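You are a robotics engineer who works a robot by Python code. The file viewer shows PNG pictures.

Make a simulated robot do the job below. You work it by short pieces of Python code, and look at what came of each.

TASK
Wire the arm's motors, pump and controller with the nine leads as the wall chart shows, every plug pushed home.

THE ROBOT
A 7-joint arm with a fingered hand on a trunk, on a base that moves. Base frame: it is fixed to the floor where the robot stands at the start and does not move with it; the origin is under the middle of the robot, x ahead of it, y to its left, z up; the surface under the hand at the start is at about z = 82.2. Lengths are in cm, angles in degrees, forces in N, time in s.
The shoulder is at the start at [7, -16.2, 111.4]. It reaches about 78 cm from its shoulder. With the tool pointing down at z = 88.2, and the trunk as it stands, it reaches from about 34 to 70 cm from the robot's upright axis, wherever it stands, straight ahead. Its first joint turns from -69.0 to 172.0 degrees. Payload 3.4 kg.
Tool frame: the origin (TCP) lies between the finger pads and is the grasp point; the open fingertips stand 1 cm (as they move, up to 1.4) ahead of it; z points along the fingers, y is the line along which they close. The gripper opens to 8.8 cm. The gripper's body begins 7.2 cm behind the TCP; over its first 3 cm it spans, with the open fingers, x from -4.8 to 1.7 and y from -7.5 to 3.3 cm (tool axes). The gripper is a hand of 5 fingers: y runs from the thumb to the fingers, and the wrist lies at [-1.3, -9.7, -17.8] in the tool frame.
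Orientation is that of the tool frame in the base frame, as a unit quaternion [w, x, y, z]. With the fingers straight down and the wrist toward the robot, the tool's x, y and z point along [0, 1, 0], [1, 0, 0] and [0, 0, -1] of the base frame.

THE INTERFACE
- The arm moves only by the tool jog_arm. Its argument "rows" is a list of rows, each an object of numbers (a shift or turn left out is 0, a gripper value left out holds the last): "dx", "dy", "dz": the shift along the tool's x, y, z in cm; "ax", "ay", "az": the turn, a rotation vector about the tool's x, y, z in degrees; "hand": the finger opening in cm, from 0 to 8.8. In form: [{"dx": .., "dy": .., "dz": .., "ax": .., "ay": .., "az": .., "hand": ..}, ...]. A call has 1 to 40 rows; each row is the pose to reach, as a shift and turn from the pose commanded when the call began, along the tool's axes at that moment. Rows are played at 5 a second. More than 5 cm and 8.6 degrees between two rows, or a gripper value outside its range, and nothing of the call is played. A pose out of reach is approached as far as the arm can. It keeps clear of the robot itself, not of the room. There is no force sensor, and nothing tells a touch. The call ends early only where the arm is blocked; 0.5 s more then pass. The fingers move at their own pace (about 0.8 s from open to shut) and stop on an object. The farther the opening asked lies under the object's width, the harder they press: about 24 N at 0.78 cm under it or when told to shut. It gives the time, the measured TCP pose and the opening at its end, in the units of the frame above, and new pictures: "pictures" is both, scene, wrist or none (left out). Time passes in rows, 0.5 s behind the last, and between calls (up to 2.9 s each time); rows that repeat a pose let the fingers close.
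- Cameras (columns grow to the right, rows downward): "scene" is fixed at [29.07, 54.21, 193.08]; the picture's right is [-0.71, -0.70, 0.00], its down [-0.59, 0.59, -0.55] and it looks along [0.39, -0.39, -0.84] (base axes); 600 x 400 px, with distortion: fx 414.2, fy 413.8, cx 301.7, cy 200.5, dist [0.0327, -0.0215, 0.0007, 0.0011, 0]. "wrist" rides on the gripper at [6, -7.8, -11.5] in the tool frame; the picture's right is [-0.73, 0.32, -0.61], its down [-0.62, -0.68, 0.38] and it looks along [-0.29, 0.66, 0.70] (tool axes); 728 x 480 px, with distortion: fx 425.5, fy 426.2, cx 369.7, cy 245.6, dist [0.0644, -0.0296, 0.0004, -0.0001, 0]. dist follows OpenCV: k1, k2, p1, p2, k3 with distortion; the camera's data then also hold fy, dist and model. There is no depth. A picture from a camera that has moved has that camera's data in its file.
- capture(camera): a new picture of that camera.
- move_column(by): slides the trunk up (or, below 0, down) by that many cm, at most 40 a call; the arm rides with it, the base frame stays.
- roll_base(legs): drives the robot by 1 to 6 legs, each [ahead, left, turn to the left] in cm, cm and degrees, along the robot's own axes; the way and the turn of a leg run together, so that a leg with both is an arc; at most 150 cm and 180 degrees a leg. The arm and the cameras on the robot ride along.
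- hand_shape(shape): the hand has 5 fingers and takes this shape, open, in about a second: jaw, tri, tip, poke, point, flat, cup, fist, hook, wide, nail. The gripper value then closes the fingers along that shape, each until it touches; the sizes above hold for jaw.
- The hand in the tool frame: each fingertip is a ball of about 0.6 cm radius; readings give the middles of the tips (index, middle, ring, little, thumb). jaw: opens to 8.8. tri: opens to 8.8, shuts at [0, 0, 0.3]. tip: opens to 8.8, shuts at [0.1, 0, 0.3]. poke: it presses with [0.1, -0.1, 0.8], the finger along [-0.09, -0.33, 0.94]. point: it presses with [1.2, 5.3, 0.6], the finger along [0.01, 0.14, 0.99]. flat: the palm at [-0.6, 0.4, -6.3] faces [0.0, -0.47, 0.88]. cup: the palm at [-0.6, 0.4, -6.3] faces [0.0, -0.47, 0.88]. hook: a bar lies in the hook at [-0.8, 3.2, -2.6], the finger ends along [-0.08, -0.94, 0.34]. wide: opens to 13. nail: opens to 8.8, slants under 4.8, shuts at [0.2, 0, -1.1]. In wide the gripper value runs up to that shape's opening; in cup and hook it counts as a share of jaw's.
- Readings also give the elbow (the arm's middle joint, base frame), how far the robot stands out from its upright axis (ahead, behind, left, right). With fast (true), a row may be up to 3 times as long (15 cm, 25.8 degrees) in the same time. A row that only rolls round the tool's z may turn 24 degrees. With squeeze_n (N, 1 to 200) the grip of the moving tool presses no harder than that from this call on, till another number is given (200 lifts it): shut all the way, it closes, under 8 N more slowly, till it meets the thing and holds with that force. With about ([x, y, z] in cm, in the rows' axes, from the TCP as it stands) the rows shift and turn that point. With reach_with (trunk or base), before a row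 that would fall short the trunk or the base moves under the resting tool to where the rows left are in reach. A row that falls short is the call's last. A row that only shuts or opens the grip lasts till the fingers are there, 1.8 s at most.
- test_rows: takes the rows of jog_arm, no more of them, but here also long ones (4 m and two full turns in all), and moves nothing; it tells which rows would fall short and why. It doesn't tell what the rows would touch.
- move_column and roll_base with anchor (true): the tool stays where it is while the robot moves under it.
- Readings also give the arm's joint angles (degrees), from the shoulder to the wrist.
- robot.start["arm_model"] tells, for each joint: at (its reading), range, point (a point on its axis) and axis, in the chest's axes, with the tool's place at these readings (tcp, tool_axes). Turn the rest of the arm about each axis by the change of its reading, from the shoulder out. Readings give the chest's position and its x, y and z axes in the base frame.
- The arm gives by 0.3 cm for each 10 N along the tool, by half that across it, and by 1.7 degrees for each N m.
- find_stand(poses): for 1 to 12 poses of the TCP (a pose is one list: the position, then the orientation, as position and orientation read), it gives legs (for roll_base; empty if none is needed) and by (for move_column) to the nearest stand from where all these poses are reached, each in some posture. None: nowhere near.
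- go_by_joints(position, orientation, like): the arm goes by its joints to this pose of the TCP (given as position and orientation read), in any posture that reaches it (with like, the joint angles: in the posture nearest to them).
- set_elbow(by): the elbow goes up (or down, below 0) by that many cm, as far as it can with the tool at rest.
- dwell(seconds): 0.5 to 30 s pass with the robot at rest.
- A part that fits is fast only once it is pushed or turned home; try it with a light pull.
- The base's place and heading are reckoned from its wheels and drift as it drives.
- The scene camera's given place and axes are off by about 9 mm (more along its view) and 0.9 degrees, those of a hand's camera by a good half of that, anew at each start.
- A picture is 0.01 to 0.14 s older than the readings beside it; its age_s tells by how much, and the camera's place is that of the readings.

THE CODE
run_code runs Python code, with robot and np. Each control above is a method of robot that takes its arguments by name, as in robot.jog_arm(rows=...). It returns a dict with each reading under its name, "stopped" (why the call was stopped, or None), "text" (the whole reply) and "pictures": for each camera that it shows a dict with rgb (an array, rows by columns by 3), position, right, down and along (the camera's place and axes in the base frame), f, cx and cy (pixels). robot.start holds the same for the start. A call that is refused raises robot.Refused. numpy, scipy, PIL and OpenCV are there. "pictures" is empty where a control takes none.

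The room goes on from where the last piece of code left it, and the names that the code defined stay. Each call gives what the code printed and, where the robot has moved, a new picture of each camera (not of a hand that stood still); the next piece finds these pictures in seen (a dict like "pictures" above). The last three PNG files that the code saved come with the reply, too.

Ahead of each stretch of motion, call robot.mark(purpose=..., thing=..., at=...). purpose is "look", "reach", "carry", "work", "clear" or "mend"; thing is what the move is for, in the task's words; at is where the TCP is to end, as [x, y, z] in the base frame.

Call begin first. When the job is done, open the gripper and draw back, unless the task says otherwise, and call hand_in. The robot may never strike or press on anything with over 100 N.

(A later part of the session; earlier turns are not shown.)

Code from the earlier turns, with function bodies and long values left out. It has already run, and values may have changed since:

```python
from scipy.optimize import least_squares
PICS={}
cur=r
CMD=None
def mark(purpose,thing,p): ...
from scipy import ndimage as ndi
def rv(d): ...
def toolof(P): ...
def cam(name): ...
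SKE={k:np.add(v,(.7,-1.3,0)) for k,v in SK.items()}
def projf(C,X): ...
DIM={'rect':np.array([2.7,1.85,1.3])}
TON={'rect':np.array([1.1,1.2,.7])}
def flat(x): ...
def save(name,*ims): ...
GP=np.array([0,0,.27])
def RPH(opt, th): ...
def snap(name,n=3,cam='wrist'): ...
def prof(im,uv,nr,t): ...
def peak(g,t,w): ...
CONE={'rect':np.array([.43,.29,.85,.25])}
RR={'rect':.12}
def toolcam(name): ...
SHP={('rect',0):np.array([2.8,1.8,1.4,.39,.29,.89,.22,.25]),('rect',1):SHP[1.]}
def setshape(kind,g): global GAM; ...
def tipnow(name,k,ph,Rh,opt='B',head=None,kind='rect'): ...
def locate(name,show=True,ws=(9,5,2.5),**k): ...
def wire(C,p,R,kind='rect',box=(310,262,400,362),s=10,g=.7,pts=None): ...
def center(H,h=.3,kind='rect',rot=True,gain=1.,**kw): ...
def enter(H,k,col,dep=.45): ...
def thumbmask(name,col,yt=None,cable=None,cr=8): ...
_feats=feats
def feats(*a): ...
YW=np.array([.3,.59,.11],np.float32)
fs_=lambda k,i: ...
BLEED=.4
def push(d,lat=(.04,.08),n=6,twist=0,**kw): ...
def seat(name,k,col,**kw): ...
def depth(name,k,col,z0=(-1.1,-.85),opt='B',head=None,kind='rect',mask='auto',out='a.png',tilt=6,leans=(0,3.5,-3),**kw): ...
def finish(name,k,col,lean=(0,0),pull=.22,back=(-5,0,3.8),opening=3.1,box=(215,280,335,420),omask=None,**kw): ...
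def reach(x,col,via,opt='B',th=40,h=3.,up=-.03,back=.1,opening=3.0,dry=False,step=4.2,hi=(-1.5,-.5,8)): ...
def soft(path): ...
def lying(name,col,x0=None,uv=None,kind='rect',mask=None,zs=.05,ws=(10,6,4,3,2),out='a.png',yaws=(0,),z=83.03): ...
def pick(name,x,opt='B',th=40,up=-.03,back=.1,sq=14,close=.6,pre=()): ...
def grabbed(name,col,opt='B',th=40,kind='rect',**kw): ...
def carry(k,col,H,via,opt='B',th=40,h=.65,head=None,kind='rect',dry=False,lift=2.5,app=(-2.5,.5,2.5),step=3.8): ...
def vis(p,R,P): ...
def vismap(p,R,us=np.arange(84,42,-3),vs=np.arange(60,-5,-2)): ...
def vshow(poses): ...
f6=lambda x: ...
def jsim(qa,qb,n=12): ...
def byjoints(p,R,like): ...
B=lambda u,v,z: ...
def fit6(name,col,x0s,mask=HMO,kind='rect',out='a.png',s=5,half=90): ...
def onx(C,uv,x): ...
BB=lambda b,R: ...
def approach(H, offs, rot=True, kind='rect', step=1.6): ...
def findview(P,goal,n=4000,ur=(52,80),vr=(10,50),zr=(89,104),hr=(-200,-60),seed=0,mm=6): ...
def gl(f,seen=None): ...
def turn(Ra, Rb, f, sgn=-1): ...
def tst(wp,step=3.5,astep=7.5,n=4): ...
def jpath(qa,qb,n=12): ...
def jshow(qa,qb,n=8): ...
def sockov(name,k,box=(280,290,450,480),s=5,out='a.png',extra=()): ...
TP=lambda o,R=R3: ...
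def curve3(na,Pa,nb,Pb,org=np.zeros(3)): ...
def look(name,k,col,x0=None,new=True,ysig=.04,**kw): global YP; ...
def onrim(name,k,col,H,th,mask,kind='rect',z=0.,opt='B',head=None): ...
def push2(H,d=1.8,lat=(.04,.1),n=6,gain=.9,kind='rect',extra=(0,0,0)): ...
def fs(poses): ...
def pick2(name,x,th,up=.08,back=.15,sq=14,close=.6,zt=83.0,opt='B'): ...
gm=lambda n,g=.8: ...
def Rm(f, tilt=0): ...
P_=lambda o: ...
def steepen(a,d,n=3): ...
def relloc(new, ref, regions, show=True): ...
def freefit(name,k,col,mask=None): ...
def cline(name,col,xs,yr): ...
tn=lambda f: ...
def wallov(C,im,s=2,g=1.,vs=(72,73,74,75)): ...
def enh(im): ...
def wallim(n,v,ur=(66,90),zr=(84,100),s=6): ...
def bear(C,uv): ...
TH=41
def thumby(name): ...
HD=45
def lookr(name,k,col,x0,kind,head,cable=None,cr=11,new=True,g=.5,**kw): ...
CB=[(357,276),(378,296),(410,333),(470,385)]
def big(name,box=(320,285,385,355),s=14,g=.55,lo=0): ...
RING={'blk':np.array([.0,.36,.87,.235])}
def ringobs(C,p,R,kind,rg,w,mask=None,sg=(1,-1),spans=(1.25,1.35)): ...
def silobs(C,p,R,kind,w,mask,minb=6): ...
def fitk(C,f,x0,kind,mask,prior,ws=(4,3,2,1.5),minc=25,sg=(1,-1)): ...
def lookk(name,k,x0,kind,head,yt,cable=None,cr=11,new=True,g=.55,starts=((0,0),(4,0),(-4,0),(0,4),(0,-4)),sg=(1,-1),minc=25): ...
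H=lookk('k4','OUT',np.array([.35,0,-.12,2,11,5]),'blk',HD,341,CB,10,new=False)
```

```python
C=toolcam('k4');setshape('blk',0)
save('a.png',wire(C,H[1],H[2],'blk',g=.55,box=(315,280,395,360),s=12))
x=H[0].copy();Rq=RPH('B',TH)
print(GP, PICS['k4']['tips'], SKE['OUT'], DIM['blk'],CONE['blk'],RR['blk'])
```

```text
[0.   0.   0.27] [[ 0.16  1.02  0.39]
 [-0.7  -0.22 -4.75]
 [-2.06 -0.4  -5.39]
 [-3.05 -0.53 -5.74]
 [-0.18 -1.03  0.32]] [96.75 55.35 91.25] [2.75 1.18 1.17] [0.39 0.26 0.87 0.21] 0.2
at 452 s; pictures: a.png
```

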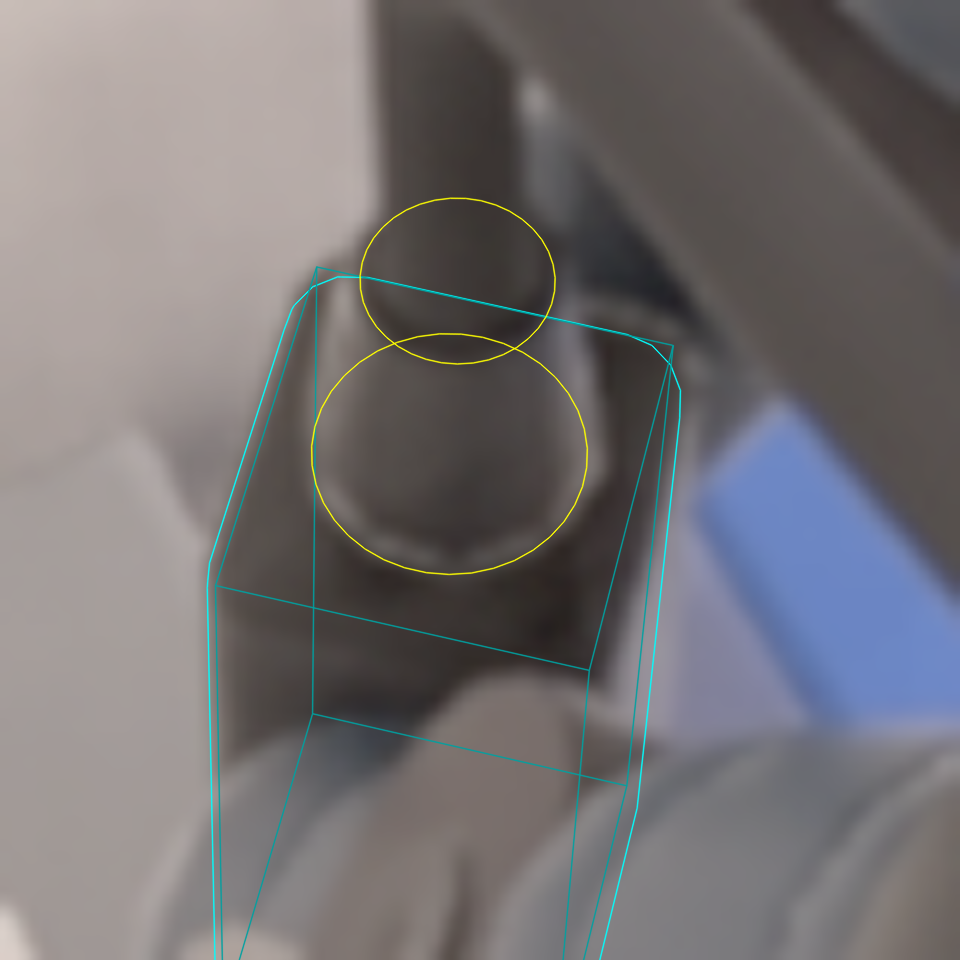

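```python
p,R=CMD;e=-H[4].copy();e[2]=0;R2=rv(e)@R;tp=H[1]+H[2][:,0]*(DIM['blk'][0]/2+TON['blk'][0]);t0=p+R@tp-H[3]
print(tst([(t0+np.array([0,0,.6])-R2@tp,R2),(t0+np.array([0,0,-2.])-R2@tp,R2)]))
print(R2[:,2],np.degrees(np.arcsin(-R2[2,2])))
```

```text
sim: 3 rows worst 0.0 0.0 min margin 30.0 max step 12.0 end [ 38.   9. -20.  41. -22. -45. 115.] -24
clear: {'drives': (1.2, 'lit', 2)}
every row is in reach
  best margins [32, 35]
   [ 28.  11. -13.  64. -23. -50. 110.] -19
None
[ 0.39  0.44 -0.81] 54.063833023989005
at 452 s; pictures: scene, wrist
```

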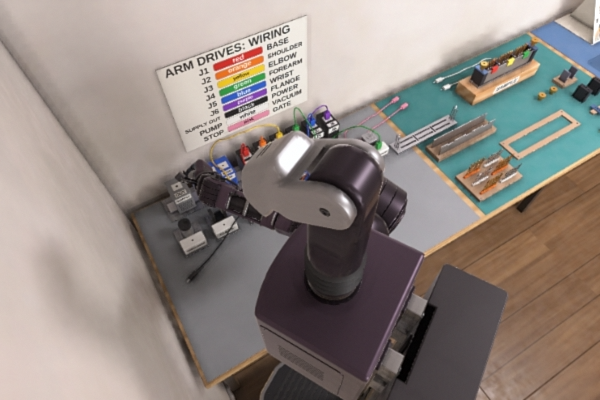

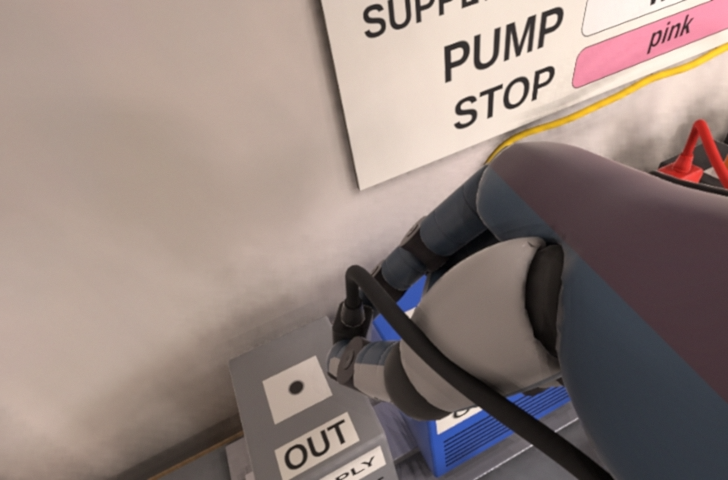

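```python
mark('carry','black lead plug to SUPPLY OUT',t0+np.array([0,0,.6])-R2@tp)
approach(H,[(-.7,-.7,1.8),(0,0,.6)],rot=True,kind='blk')
H=lookk('k5','OUT',H[0],'blk',HD,341,CB,10)
save('b.png',big('k5',(300,260,420,380),s=8))
```

```text
t 454.8 p [96.48 55.45 94.97] w 0.56 q [36.6, 9.4, -16.6, 49.6, -20.6, -50.9, 108.7] stop None
  err [ 0.18  0.23 -0.07] [ 0.1   0.02 -0.07]
  k5 18 med 0.13 [ 0.15 -0.03  0.12 -0.   -0.    0.01] +- [0.01 0.01 0.04]
k5 inhand [ 0.62  0.1  -0.35 -5.56 14.    3.32] (37, 40, 0.14) sd [0.08 0.05 0.04 0.98 0.33 0.62] pinch [-0.61 -0.06  0.09]
  starts [(np.float64(14.0), np.float64(3.3), (37, 40, 0.14)), (np.float64(14.0), np.float64(3.3), (37, 40, 0.14)), (np.float64(14.0), np.float64(3.3), (37, 40, 0.14)), (np.float64(14.0), np.float64(3.3), (37, 40, 0.14)), (np.float64(14.0), np.float64(3.3), (37, 40, 0.14))]
  tip-socket [0.21 0.23 0.69] tilt [ 0.95 -0.59  5.54]
  tcp-cmd [0.34 0.11 0.12] pinch-socket [0.08 0.15 3.61]
at 455 s; pictures: scene, wrist, a.png, b.png
```

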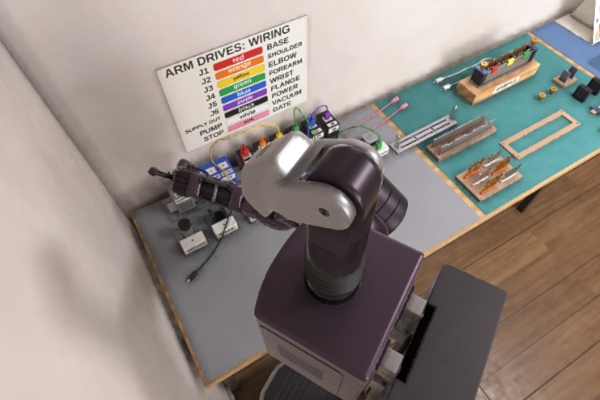

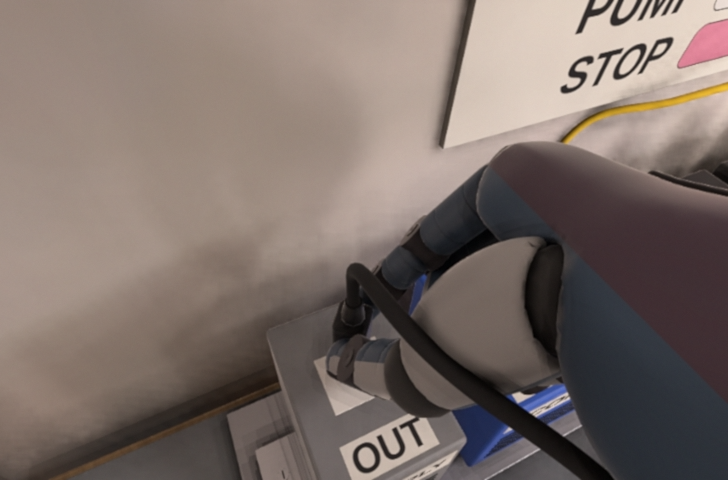

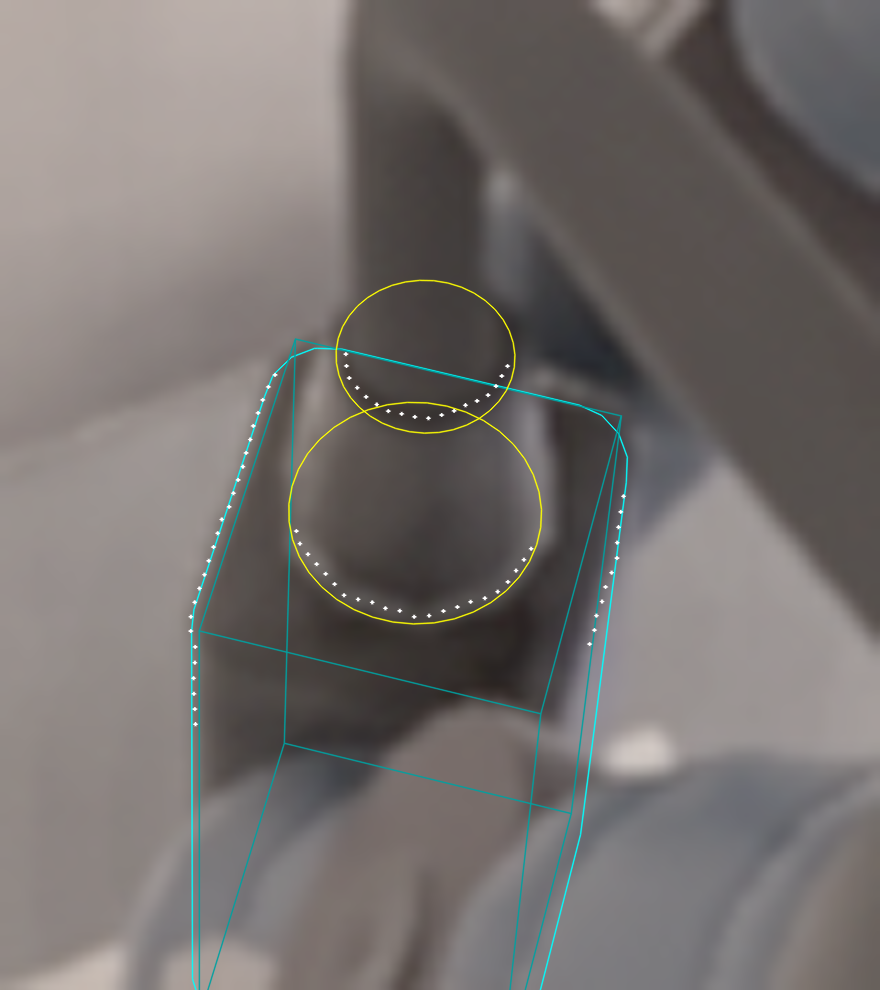

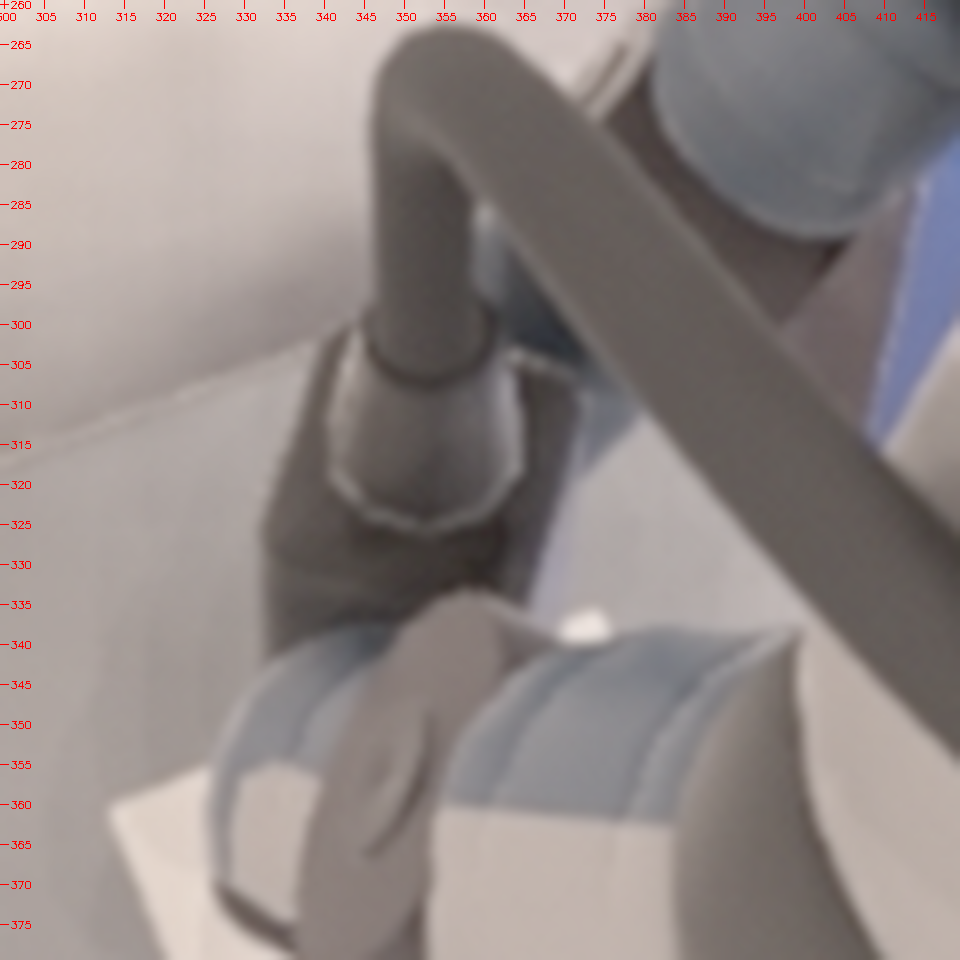

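```python
for n in ['k1','k2','k3','k4','k5']:
    if n in PICS: print(n,PICS[n]['tips'][[0,4]].round(2).tolist())
print(cur['text'][:900])
m=thumbmask('k5','black',338,CB,10)[0].copy()
m[309:345,366:380]=True
def fitm(name,x0,mask,kind='blk',wy=.08,extra=None):
    setshape(kind,0);Rq=RPH('B',TH);f=lambda x:(GP+Rq@x[:3],Rq@rv(x[3:6]));T=PICS[name]['tips'];mp=(T[0]+T[4])/2;C=toolcam(name)
    pin=lambda x:f(x)[1].T@(mp-f(x)[0]);pr=lambda x:[pin(x)[1]/wy*.5,x[3]/6,x[5]/10,x[4]/30]
    x,qq,E,sd=fitk(C,f,x0,kind,mask,pr);ph,Rh=f(x);print(x,qq,sd,'pin',pin(x),'tips in plug',Rh.T@(T[0]-ph),Rh.T@(T[4]-ph));return x,ph,Rh,E
x,ph,Rh,E=fitm('k5',H[0],m);tipnow('k5','OUT',ph,Rh,'B',HD,'blk')
save('a.png',wire(toolcam('k5'),ph,Rh,'blk',g=.55,pts=E,box=(315,280,395,360),s=12))
```

```text
k1 [[-0.07, 1.71, 0.27], [-0.05, -1.8, 0.25]]
k2 [[-0.07, 1.71, 0.27], [-0.12, -1.88, 0.27]]
k3 [[0.16, 1.02, 0.39], [-0.18, -1.03, 0.32]]
k4 [[0.16, 1.02, 0.39], [-0.18, -1.03, 0.32]]
k5 [[0.1, 1.01, 0.47], [-0.04, -0.97, 0.32]]
clock: 454.8
position: [107.19, 29.9, 94.97]
orientation: [-0.104, 0.92, 0.241, 0.291]
gripper_width: 0.56
shape: tip
fingertips: [[0.1, 1.01, 0.47], [-0.78, -0.16, -4.53], [-2.07, -0.49, -5.23], [-3.05, -0.57, -5.76], [-0.04, -0.97, 0.32]]
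joint angles: [36.6, 9.4, -16.6, 49.6, -20.6, -50.9, 108.7]
elbow: [68.39, 23.84, 114.83]
joints allow a turn about the tool's z of: [40.0, -100.0]
trunk travel left (down, up): [-86.4, 7.6]
robot x, y, heading: [36.97, 37.08, 13.9]
stands out: [68.1, 26.1, 26.1, 29.2]
chest position: [36.96, 36.91, 137.74]
chest axes: [[0.9704, 0.2413, -0.001], [-0.2413, 0.9704, 0.0013], [0.0013, -0.001, 1.0]]
[ 0.48  0.03 -0.27 -4.36 13.63  4.05] (24, 40, 0.1) [0.11 0.06 0.06 1.2  0.38 0.73] pin [-0.45  0.01  0.06] tips in plug [-0.36  1.    0.04] [-0.53 -0.98  0.07]
  tip-socket [0.15 0.21 0.86] tilt [ 0.06 -0.91  4.45]
at 455 s; pictures: a.png
```

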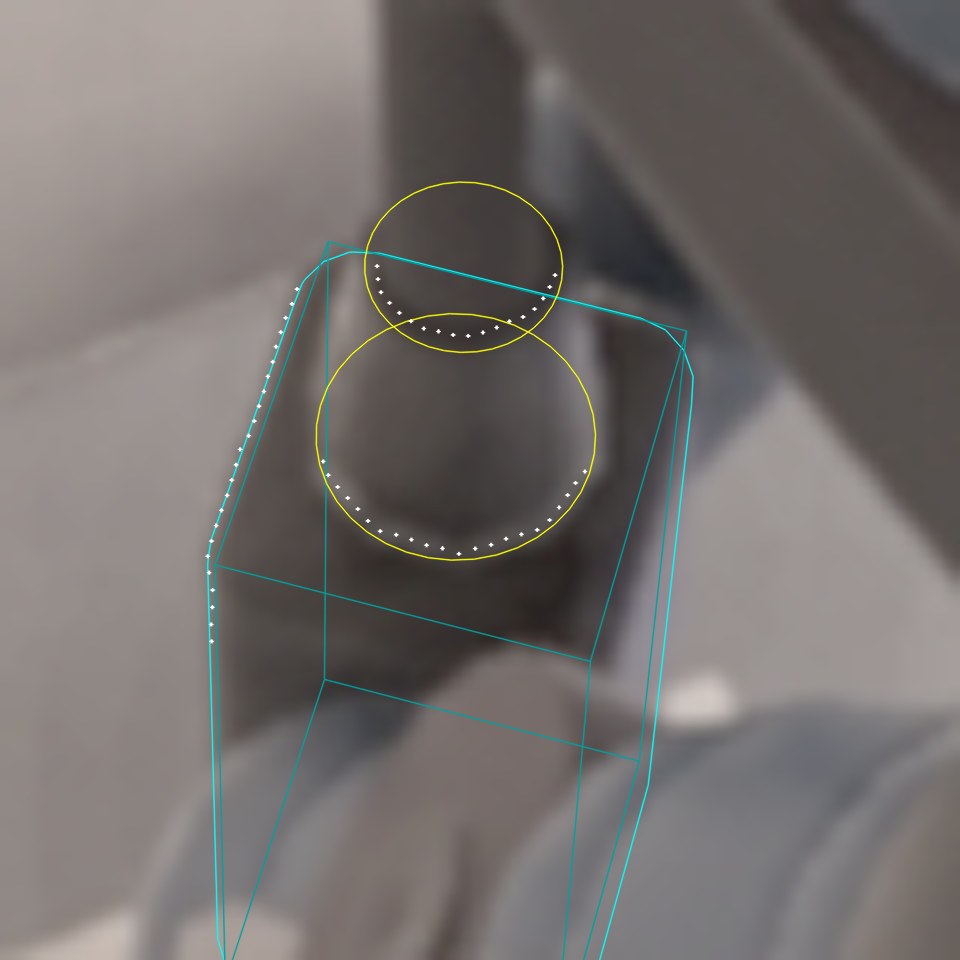

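```python
H=(x,ph,Rh)+tipnow('k5','OUT',ph,Rh,'B',HD,'blk')
def lookm(name,k,x0,mask,kind='blk',new=True,out='a.png'):
    if new: snap(name,n=6);locate(name)
    x,ph,Rh,E=fitm(name,x0,mask,kind);t=tipnow(name,k,ph,Rh,'B',HD,kind);p,R=PICS[name]['fit'];print('  tcp-cmd',p-CMD[0],'w',cur['gripper_width'])
    save(out,wire(toolcam(name),ph,Rh,kind,g=.55,pts=E,box=(315,275,395,360),s=11));return (x,ph,Rh)+t
MK=m
mark('work','black lead plug into SUPPLY OUT',CMD[0]-[.15,.2,1.8])
center(H,.35,kind='blk')
H=lookm('k6','OUT',H[0],MK)
```

```text
tip-socket [0.15 0.21 0.86] tilt [ 0.06 -0.91  4.45]
t 455.4 p [96.33 55.04 94.54] w 0.56 q [36.2, 9.6, -16.4, 49.5, -20.1, -50.9, 108.3] stop None
  err [0.12 0.02 0.  ] [ 0.12 -0.09 -0.06]
  k6 21 med 0.10 [ 0.09 -0.05  0.11  0.   -0.01  0.01] +- [0.01 0.01 0.04]
[ 0.5   0.04 -0.28 -4.96 13.73  3.92] (25, 40, 0.12) [0.11 0.06 0.06 1.21 0.39 0.72] pin [-0.46  0.01  0.06] tips in plug [-0.39  1.    0.05] [-0.54 -0.99  0.07]
  tip-socket [-0.16 -0.08  0.35] tilt [ 0.21 -0.06  5.  ]
  tcp-cmd [0.16 0.02 0.14] w 0.56
at 455 s; pictures: scene, wrist, a.png
```

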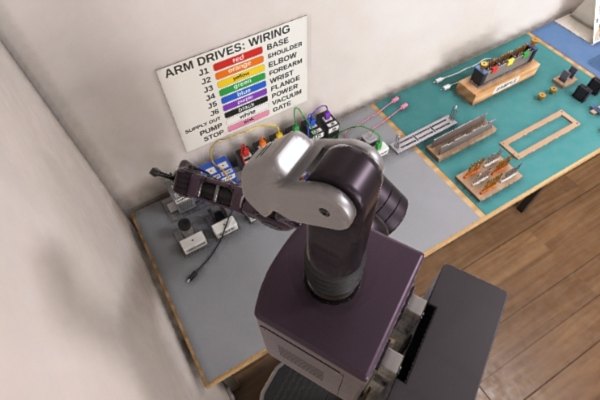

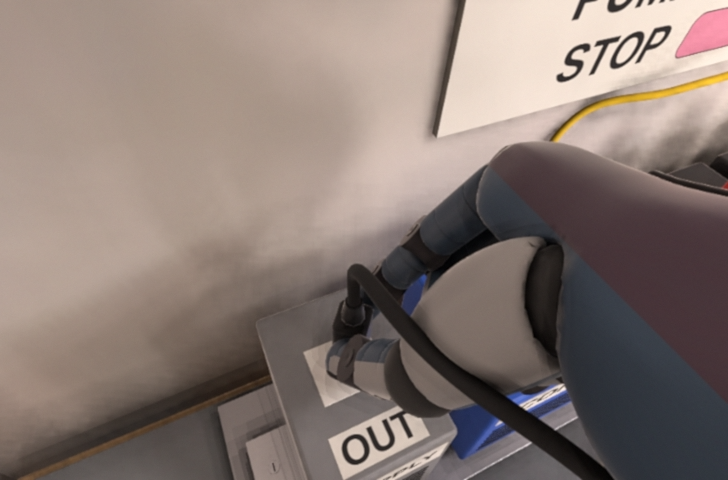

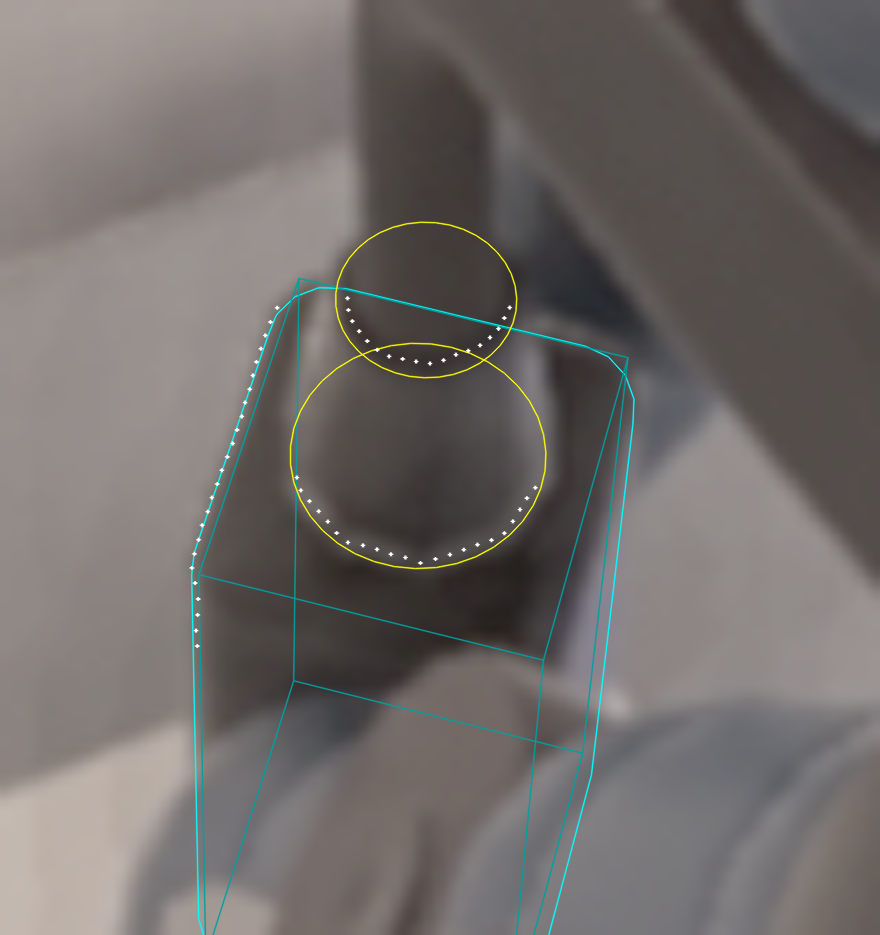

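```python
FREE=PICS['k6']['fit'][0]-CMD[0]
Hh=H[:3]+(H[3]*[.8,.8,1],H[4])
enter(Hh,'OUT','black',dep=.45)
H=lookm('k7','OUT',H[0],MK);print(PICS['k7']['fit'][0]-CMD[0]-FREE)
```

```text
t 456.7 p [96.43 55.   93.87] w 0.56 q [37.0, 9.2, -16.5, 46.3, -21.0, -48.7, 109.4] stop None
  err [ 0.1  -0.08  0.14] [ 0.07 -0.28  0.03]
  k7 20 med 0.09 [ 0.08  0.04  0.09  0.01 -0.01 -0.01] +- [0.01 0.01 0.04]
[ 0.41  0.02 -0.28 -3.98 14.79  3.34] (26, 40, 0.12) [0.11 0.06 0.06 1.14 0.39 0.72] pin [-0.4   0.01  0.03] tips in plug [-0.31  1.    0.05] [-0.5  -0.99  0.01]
  tip-socket [-0.   -0.02 -0.23] tilt [ 1.25 -0.6   4.  ]
  tcp-cmd [ 0.16 -0.05  0.27] w 0.56
[-0.   -0.07  0.13]
at 457 s; pictures: scene, wrist, a.png
```

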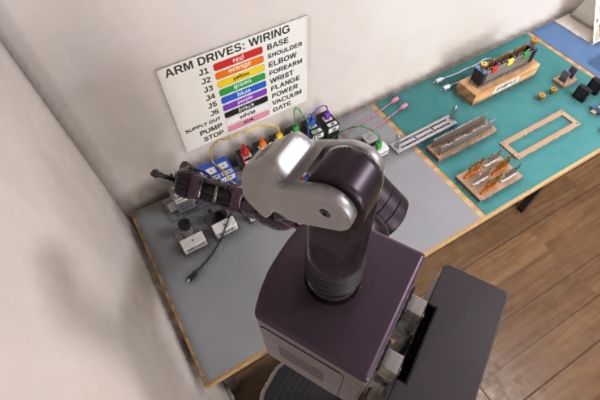

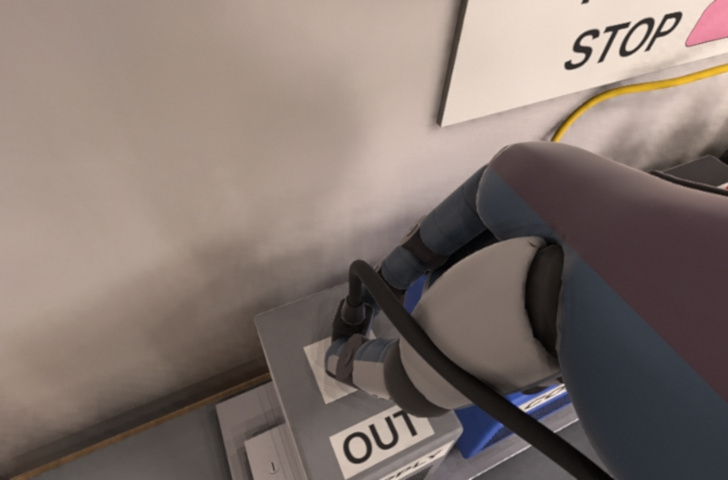

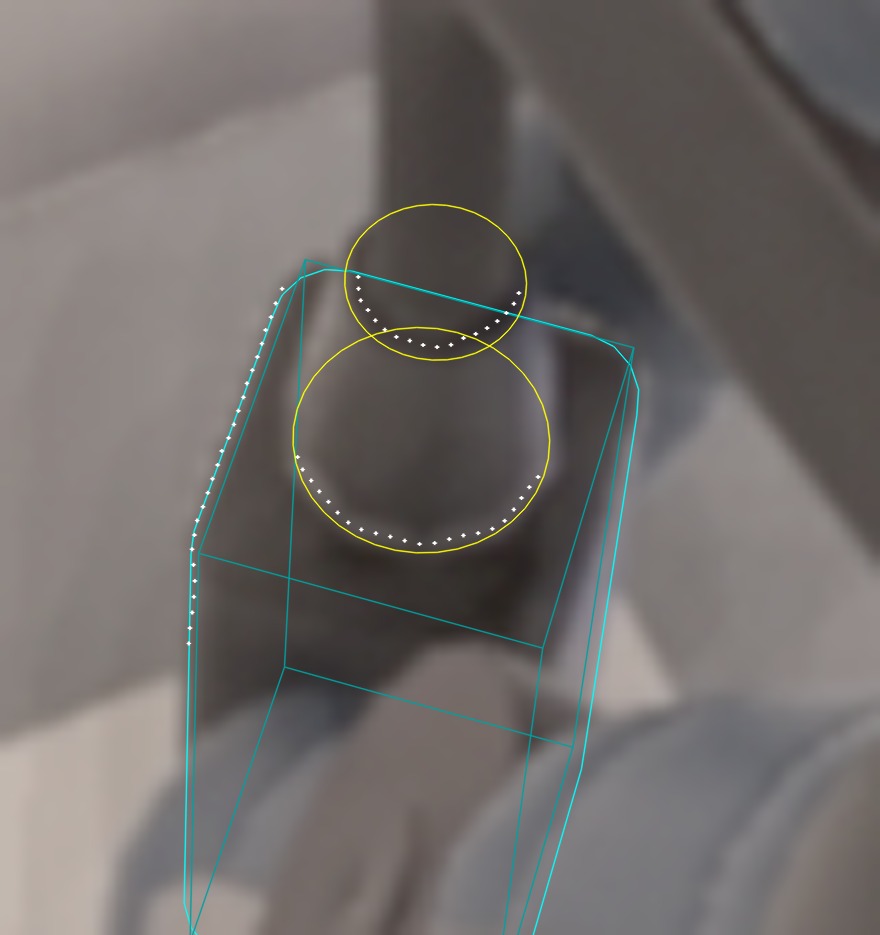

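```python
push2(H,.5,lat=(0.03,0.08),n=3,kind='blk')
H=lookm('k8','OUT',H[0],MK);print(PICS['k8']['fit'][0]-CMD[0]-FREE)
```

```text
t 457.6 p [96.46 55.18 93.72] w 0.29 q [38.4, 8.7, -16.8, 43.5, -21.6, -48.2, 109.5] stop None
  err [0.08 0.   0.48] [ 0.25 -0.4   0.11]
  k8 19 med 0.09 [ 0.12  0.    0.15  0.01 -0.01 -0.03] +- [0.01 0.01 0.04]
[ 0.3  -0.03 -0.16 -8.08 13.71  2.58] (26, 40, 0.12) [0.11 0.06 0.05 1.15 0.39 0.76] pin [-0.24 -0.02  0.07] tips in plug [-0.19  0.86  0.07] [-0.3  -0.89  0.07]
  tip-socket [-0.08 -0.01 -0.28] tilt [0.54 1.38 8.06]
  tcp-cmd [ 0.22 -0.06  0.58] w 0.29
[ 0.06 -0.08  0.44]
at 458 s; pictures: scene, wrist, a.png
```

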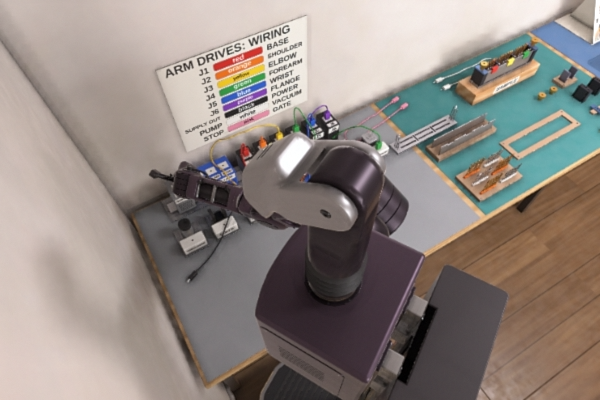

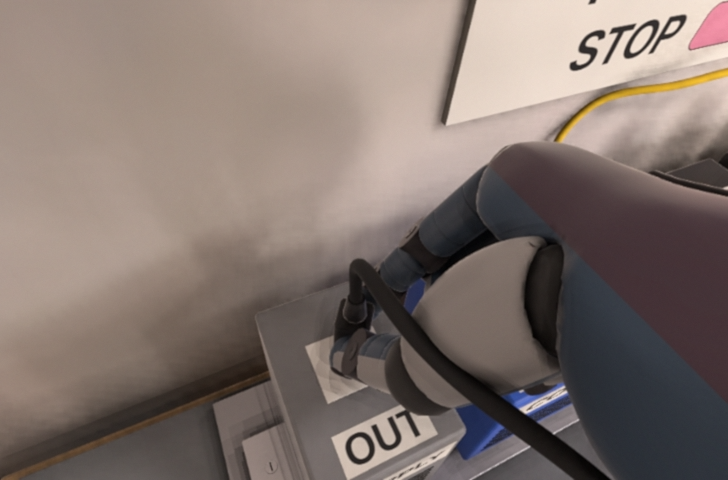

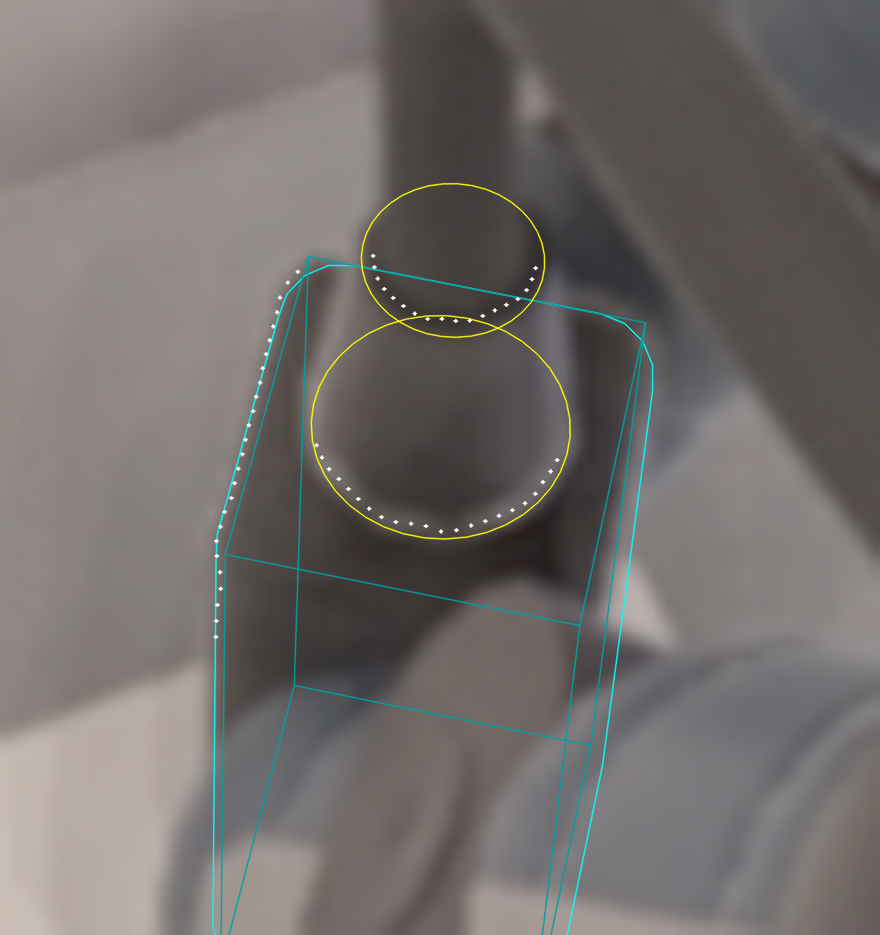

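```python
print({k:v.round(2).tolist() for k,v in SHP.items()},TON)
for n in list(PICS)[-60:]:
    T=PICS[n]['tips'];print(n,round(float(np.linalg.norm(T[0]-T[4])),2),end='; ')
save('a.png',big('k8',(300,250,420,400),s=7))
```

```text
{('rect', 0): [2.79, 1.8, 1.38, 0.36, 0.3, 0.89, 0.22, 0.18], ('rect', 1): [2.76, 1.77, 1.37, 0.39, 0.29, 0.89, 0.22, 0.2], ('blk', 0): [2.75, 1.18, 1.17, 0.38, 0.26, 0.87, 0.21, 0.2]} {'rect': array([1.1, 1.2, 0.8]), 'blk': array([0.93, 0.54, 0.54])}
d7g 2.56; d8 2.5; d9 2.61; d10 2.4; d11 2.4; d12 2.44; d13 2.45; d14 2.34; d14z 4.38; e1 4.38; e2 4.15; e2g 2.66; e3 2.55; e4 2.52; e5 2.52; e6 2.59; e7 2.38; e8 2.32; e8z 4.43; f1 4.43; f2 4.43; f2g 2.6; f3 2.49; f4 2.57; f5 2.57; f6 2.41; f7 2.29; f7z 4.37; f8 4.37; y1 4.24; y1g 2.53; y2 2.44; y3 2.44; y4 2.59; y5 2.59; y6 2.36; y7 2.31; y7z 4.48; y8 4.48; y8g 2.42; y9 2.55; y10 2.41; y11 2.41; y12 2.43; y13 2.43; y14 2.4; y15 2.38; y16 2.26; y16z 4.49; k0 3.51; k1 3.51; k2 3.59; k2g 2.41; k2h 2.41; k3 2.08; k4 2.08; k5 1.99; k6 1.99; k7 2.0; k8 1.76;
at 458 s; pictures: a.png
```

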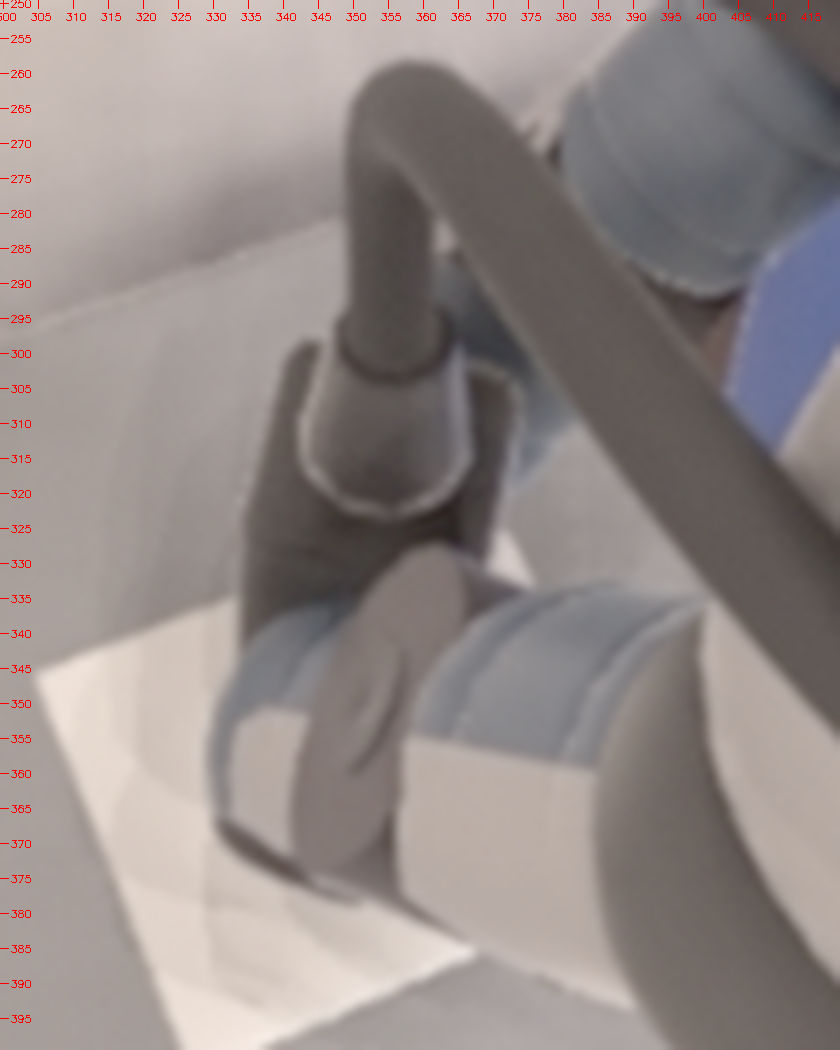

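```python
for seq in (['d9','d10','d11','d12','d13','d14'],['e5','e6','e7','e8'],['f4','f5','f6','f7'],['y4','y5','y6','y7'],['y11','y12','y13','y14','y15','y16'],['k5','k6','k7','k8']):
    print(seq)
    for n in seq:
        P=PICS[n];p=(P.get('fit') or toolof(P))[0];print('   ',n,'z',round(p[2],2),'load',(p-P['cmd'][0]).round(2),'raw',(P['tp']-P['cmd'][0]).round(2))
save('a.png',big('k4',(275,368,317,408),s=22,g=.6))
```

```text
['d9', 'd10', 'd11', 'd12', 'd13', 'd14']
    d9 z 97.81 load [ 0.11 -0.14 -0.06] raw [ 0.   -0.04 -0.04]
    d10 z 94.67 load [ 0.09 -0.19 -0.1 ] raw [-0.03 -0.11 -0.18]
    d11 z 94.42 load [ 0.2  -0.2  -0.09] raw [ 0.02 -0.12 -0.09]
    d12 z 93.85 load [ 0.05 -0.11  0.2 ] raw [ 0.12 -0.15  0.21]
    d13 z 93.45 load [ 0.05 -0.09  0.29] raw [-0.1   0.07  0.21]
    d14 z 92.7 load [-0.06 -0.19  0.84] raw [-0.09 -0.14  0.96]
['e5', 'e6', 'e7', 'e8']
    e5 z 88.97 load [-0.13  0.05  0.02] raw [-0.09  0.13  0.07]
    e6 z 88.23 load [-0.06 -0.04  0.13] raw [-0.05  0.01  0.12]
    e7 z 88.0 load [-0.   -0.02  0.12] raw [0.01 0.04 0.11]
    e8 z 87.16 load [-0.05 -0.25  0.73] raw [-0.01 -0.21  0.73]
['f4', 'f5', 'f6', 'f7']
    f4 z 94.55 load [-0.03  0.01  0.24] raw [-0.09 -0.05  0.14]
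    f5 z 94.0 load [-0.04  0.05  0.05] raw [-0.16  0.13 -0.01]
    f6 z 93.3 load [-0.02 -0.1   0.07] raw [-0.02  0.06  0.04]
    f7 z 92.5 load [-0.01 -0.18  0.83] raw [-0.05 -0.12  0.77]
['y4', 'y5', 'y6', 'y7']
    y4 z 88.98 load [ 0.18 -0.07 -0.  ] raw [ 0.12 -0.02 -0.01]
    y5 z 88.26 load [-0.01 -0.07  0.16] raw [-0.08  0.02  0.22]
    y6 z 87.94 load [-0.06 -0.12  0.25] raw [-0.02 -0.02  0.21]
    y7 z 87.2 load [-0.1  -0.14  0.87] raw [-0.13 -0.08  0.79]
['y11', 'y12', 'y13', 'y14', 'y15', 'y16']
    y11 z 94.52 load [ 0.06 -0.02 -0.02] raw [ 0.03  0.14 -0.07]
    y12 z 94.51 load [ 0.06 -0.03 -0.02] raw [ 0.02  0.14 -0.07]
    y13 z 94.49 load [ 0.11 -0.07 -0.01] raw [ 0.07 -0.03  0.04]
    y14 z 93.88 load [ 0.05 -0.15  0.26] raw [-0.05  0.06  0.12]
    y15 z 93.57 load [ 0.   -0.27  0.45] raw [-0.1  -0.23  0.3 ]
    y16 z 92.72 load [-0.02 -0.32  0.94] raw [-0.07 -0.31  0.89]
['k5', 'k6', 'k7', 'k8']
    k5 z 95.16 load [0.34 0.11 0.12] raw [ 0.18  0.23 -0.07]
    k6 z 94.68 load [0.16 0.02 0.14] raw [0.12 0.02 0.  ]
    k7 z 94.0 load [ 0.16 -0.05  0.27] raw [ 0.1  -0.08  0.14]
    k8 z 93.82 load [ 0.22 -0.06  0.58] raw [0.08 0.   0.48]
at 458 s; pictures: a.png
```

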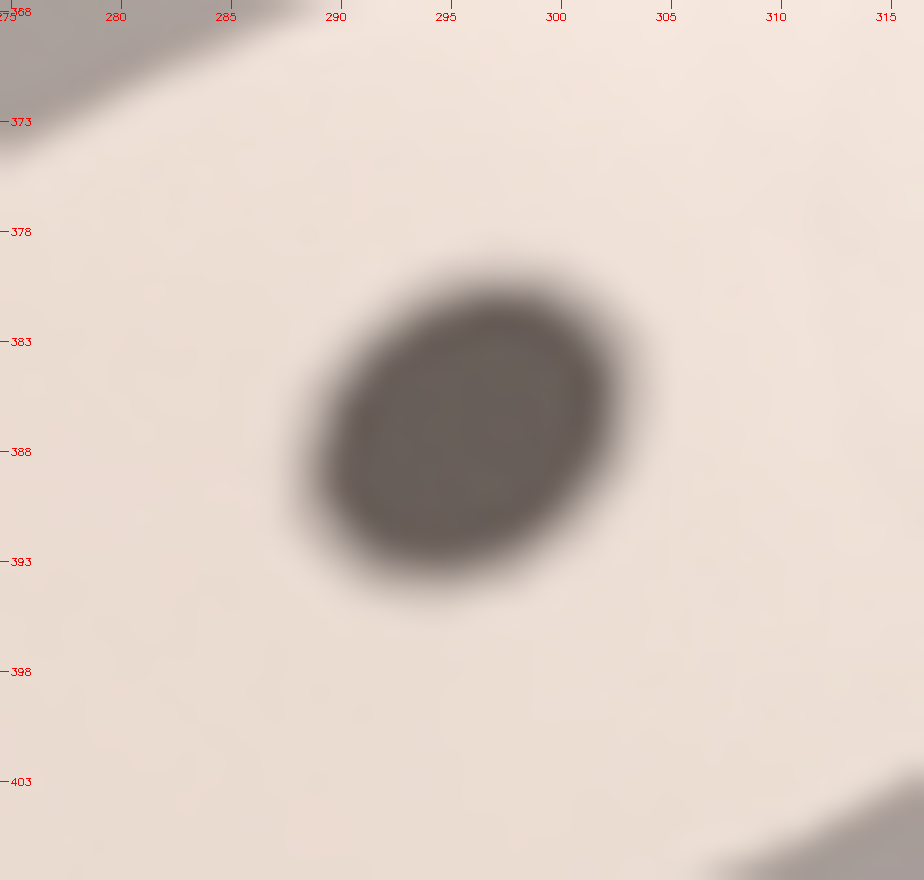

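```python
ims=[big(n,(300,250,420,400),s=4) for n in ['k2','k2g','k2h','k3']]
save('a.png',np.vstack([np.hstack(ims[:2]),np.hstack(ims[2:])]))
for n in ['k1','k2','k2g','k2h','k3']:
    P=PICS[n];print(n,'fit' in P,(P.get('fit') or toolof(P))[0],P['tips'][[0,4]].tolist())
C=cam('k8');r=C['position']-SKE['OUT'];print('camera from socket',r,r/np.linalg.norm(r))
```

```text
k1 False [70.92 67.37 87.  ] [[-0.07, 1.71, 0.27], [-0.05, -1.8, 0.25]]
k2 False [70.82 68.37 83.14] [[-0.07, 1.71, 0.27], [-0.12, -1.88, 0.27]]
k2g False [70.82 68.43 83.17] [[-0.03, 1.27, 0.41], [0.01, -1.13, 0.18]]
k2h False [70.82 68.43 83.17] [[-0.03, 1.27, 0.41], [0.01, -1.13, 0.18]]
k3 True [93.42 52.26 97.7 ] [[0.16, 1.02, 0.39], [-0.18, -1.03, 0.32]]
camera from socket [-6.29  3.46 15.53] [-0.37  0.2   0.91]
at 458 s; pictures: a.png
```

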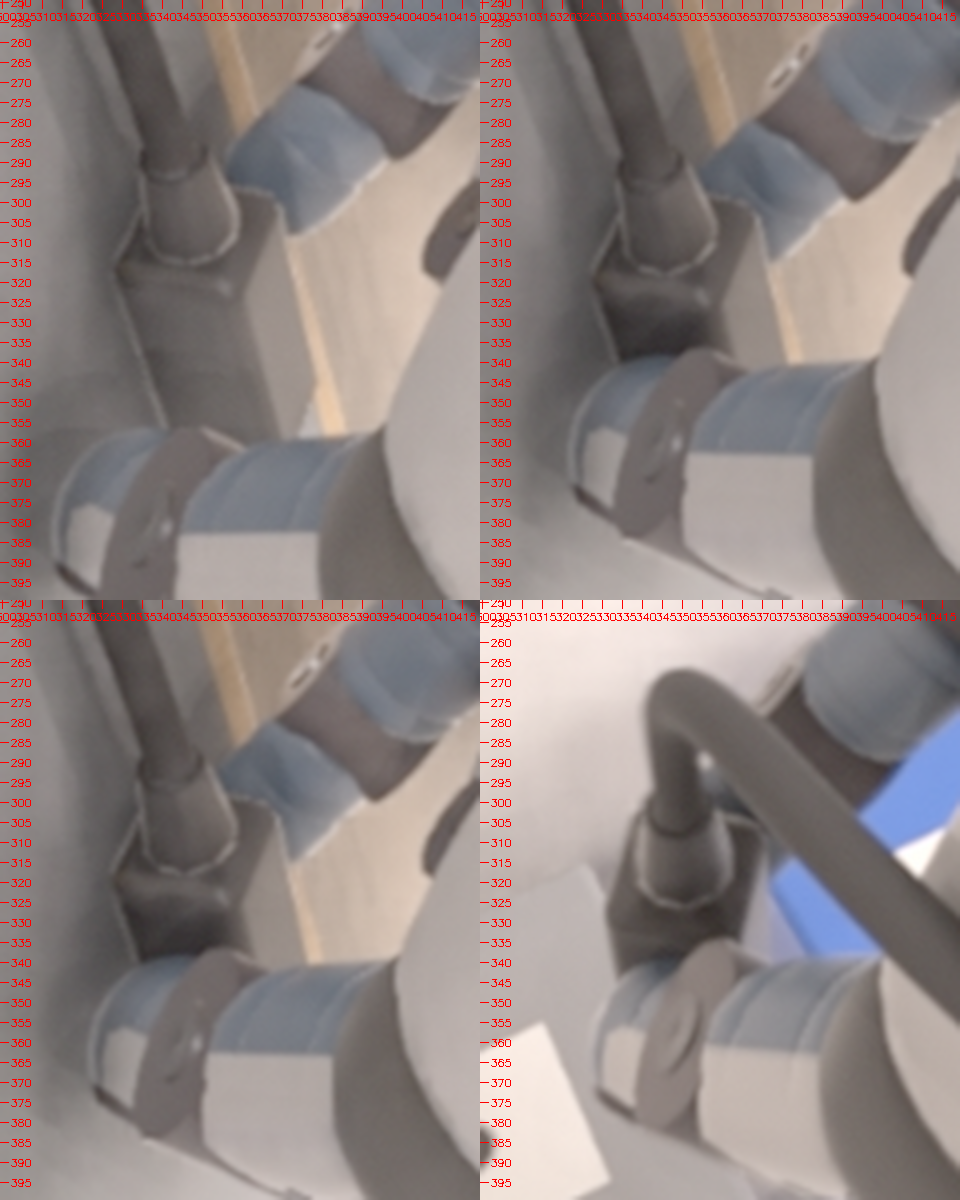

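```python
Rq=RPH('B',TH)
m2=thumbmask('k2h','black',340,None)[0]
xx,ph2,Rh2,E=fitm('k2h',[.55,0,-.2,0,0,0],m2)
P=PICS['k2h'];p,R=toolof(P);print('world',p+R@ph2,R@Rh2)
o1=wire(toolcam('k2h'),ph2,Rh2,'blk',g=.55,pts=E,box=(315,275,395,360),s=10)
m3=thumbmask('k2','black',359,None)[0]
C=cam('k2');xl=lying('k2','black',x0=np.r_[p+R@ph2,np.degrees(np.arctan2((R@Rh2)[1,0],(R@Rh2)[0,0]))],kind='blk',mask=m3,zs=.3,out=None,z=82.85,ws=(5,3,2))
o2=wire(C,*flat(xl),'blk',g=.55,box=(315,275,395,360),s=10)
save('a.png',np.hstack([o1,o2]))
# size of the collar ring in each picture
```

```text
[ 0.43  0.1  -0.19 -0.5   0.39  0.13] (17, 38, 0.12) [0.13 0.07 0.04 2.9  0.77 1.01] pin [-0.41 -0.03  0.18] tips in plug [-0.31  1.17  0.11] [-0.5  -1.23  0.24]
world [71.43 68.49 82.77] [[ 1.    0.05  0.01]
 [-0.05  1.    0.  ]
 [-0.01 -0.    1.  ]]
k2 black [71.5  68.54 82.73 -4.27] (118, 0.279) [0.03 0.02 0.02 0.32] [(-4, (118, 0.279))]
at 458 s; pictures: a.png
```

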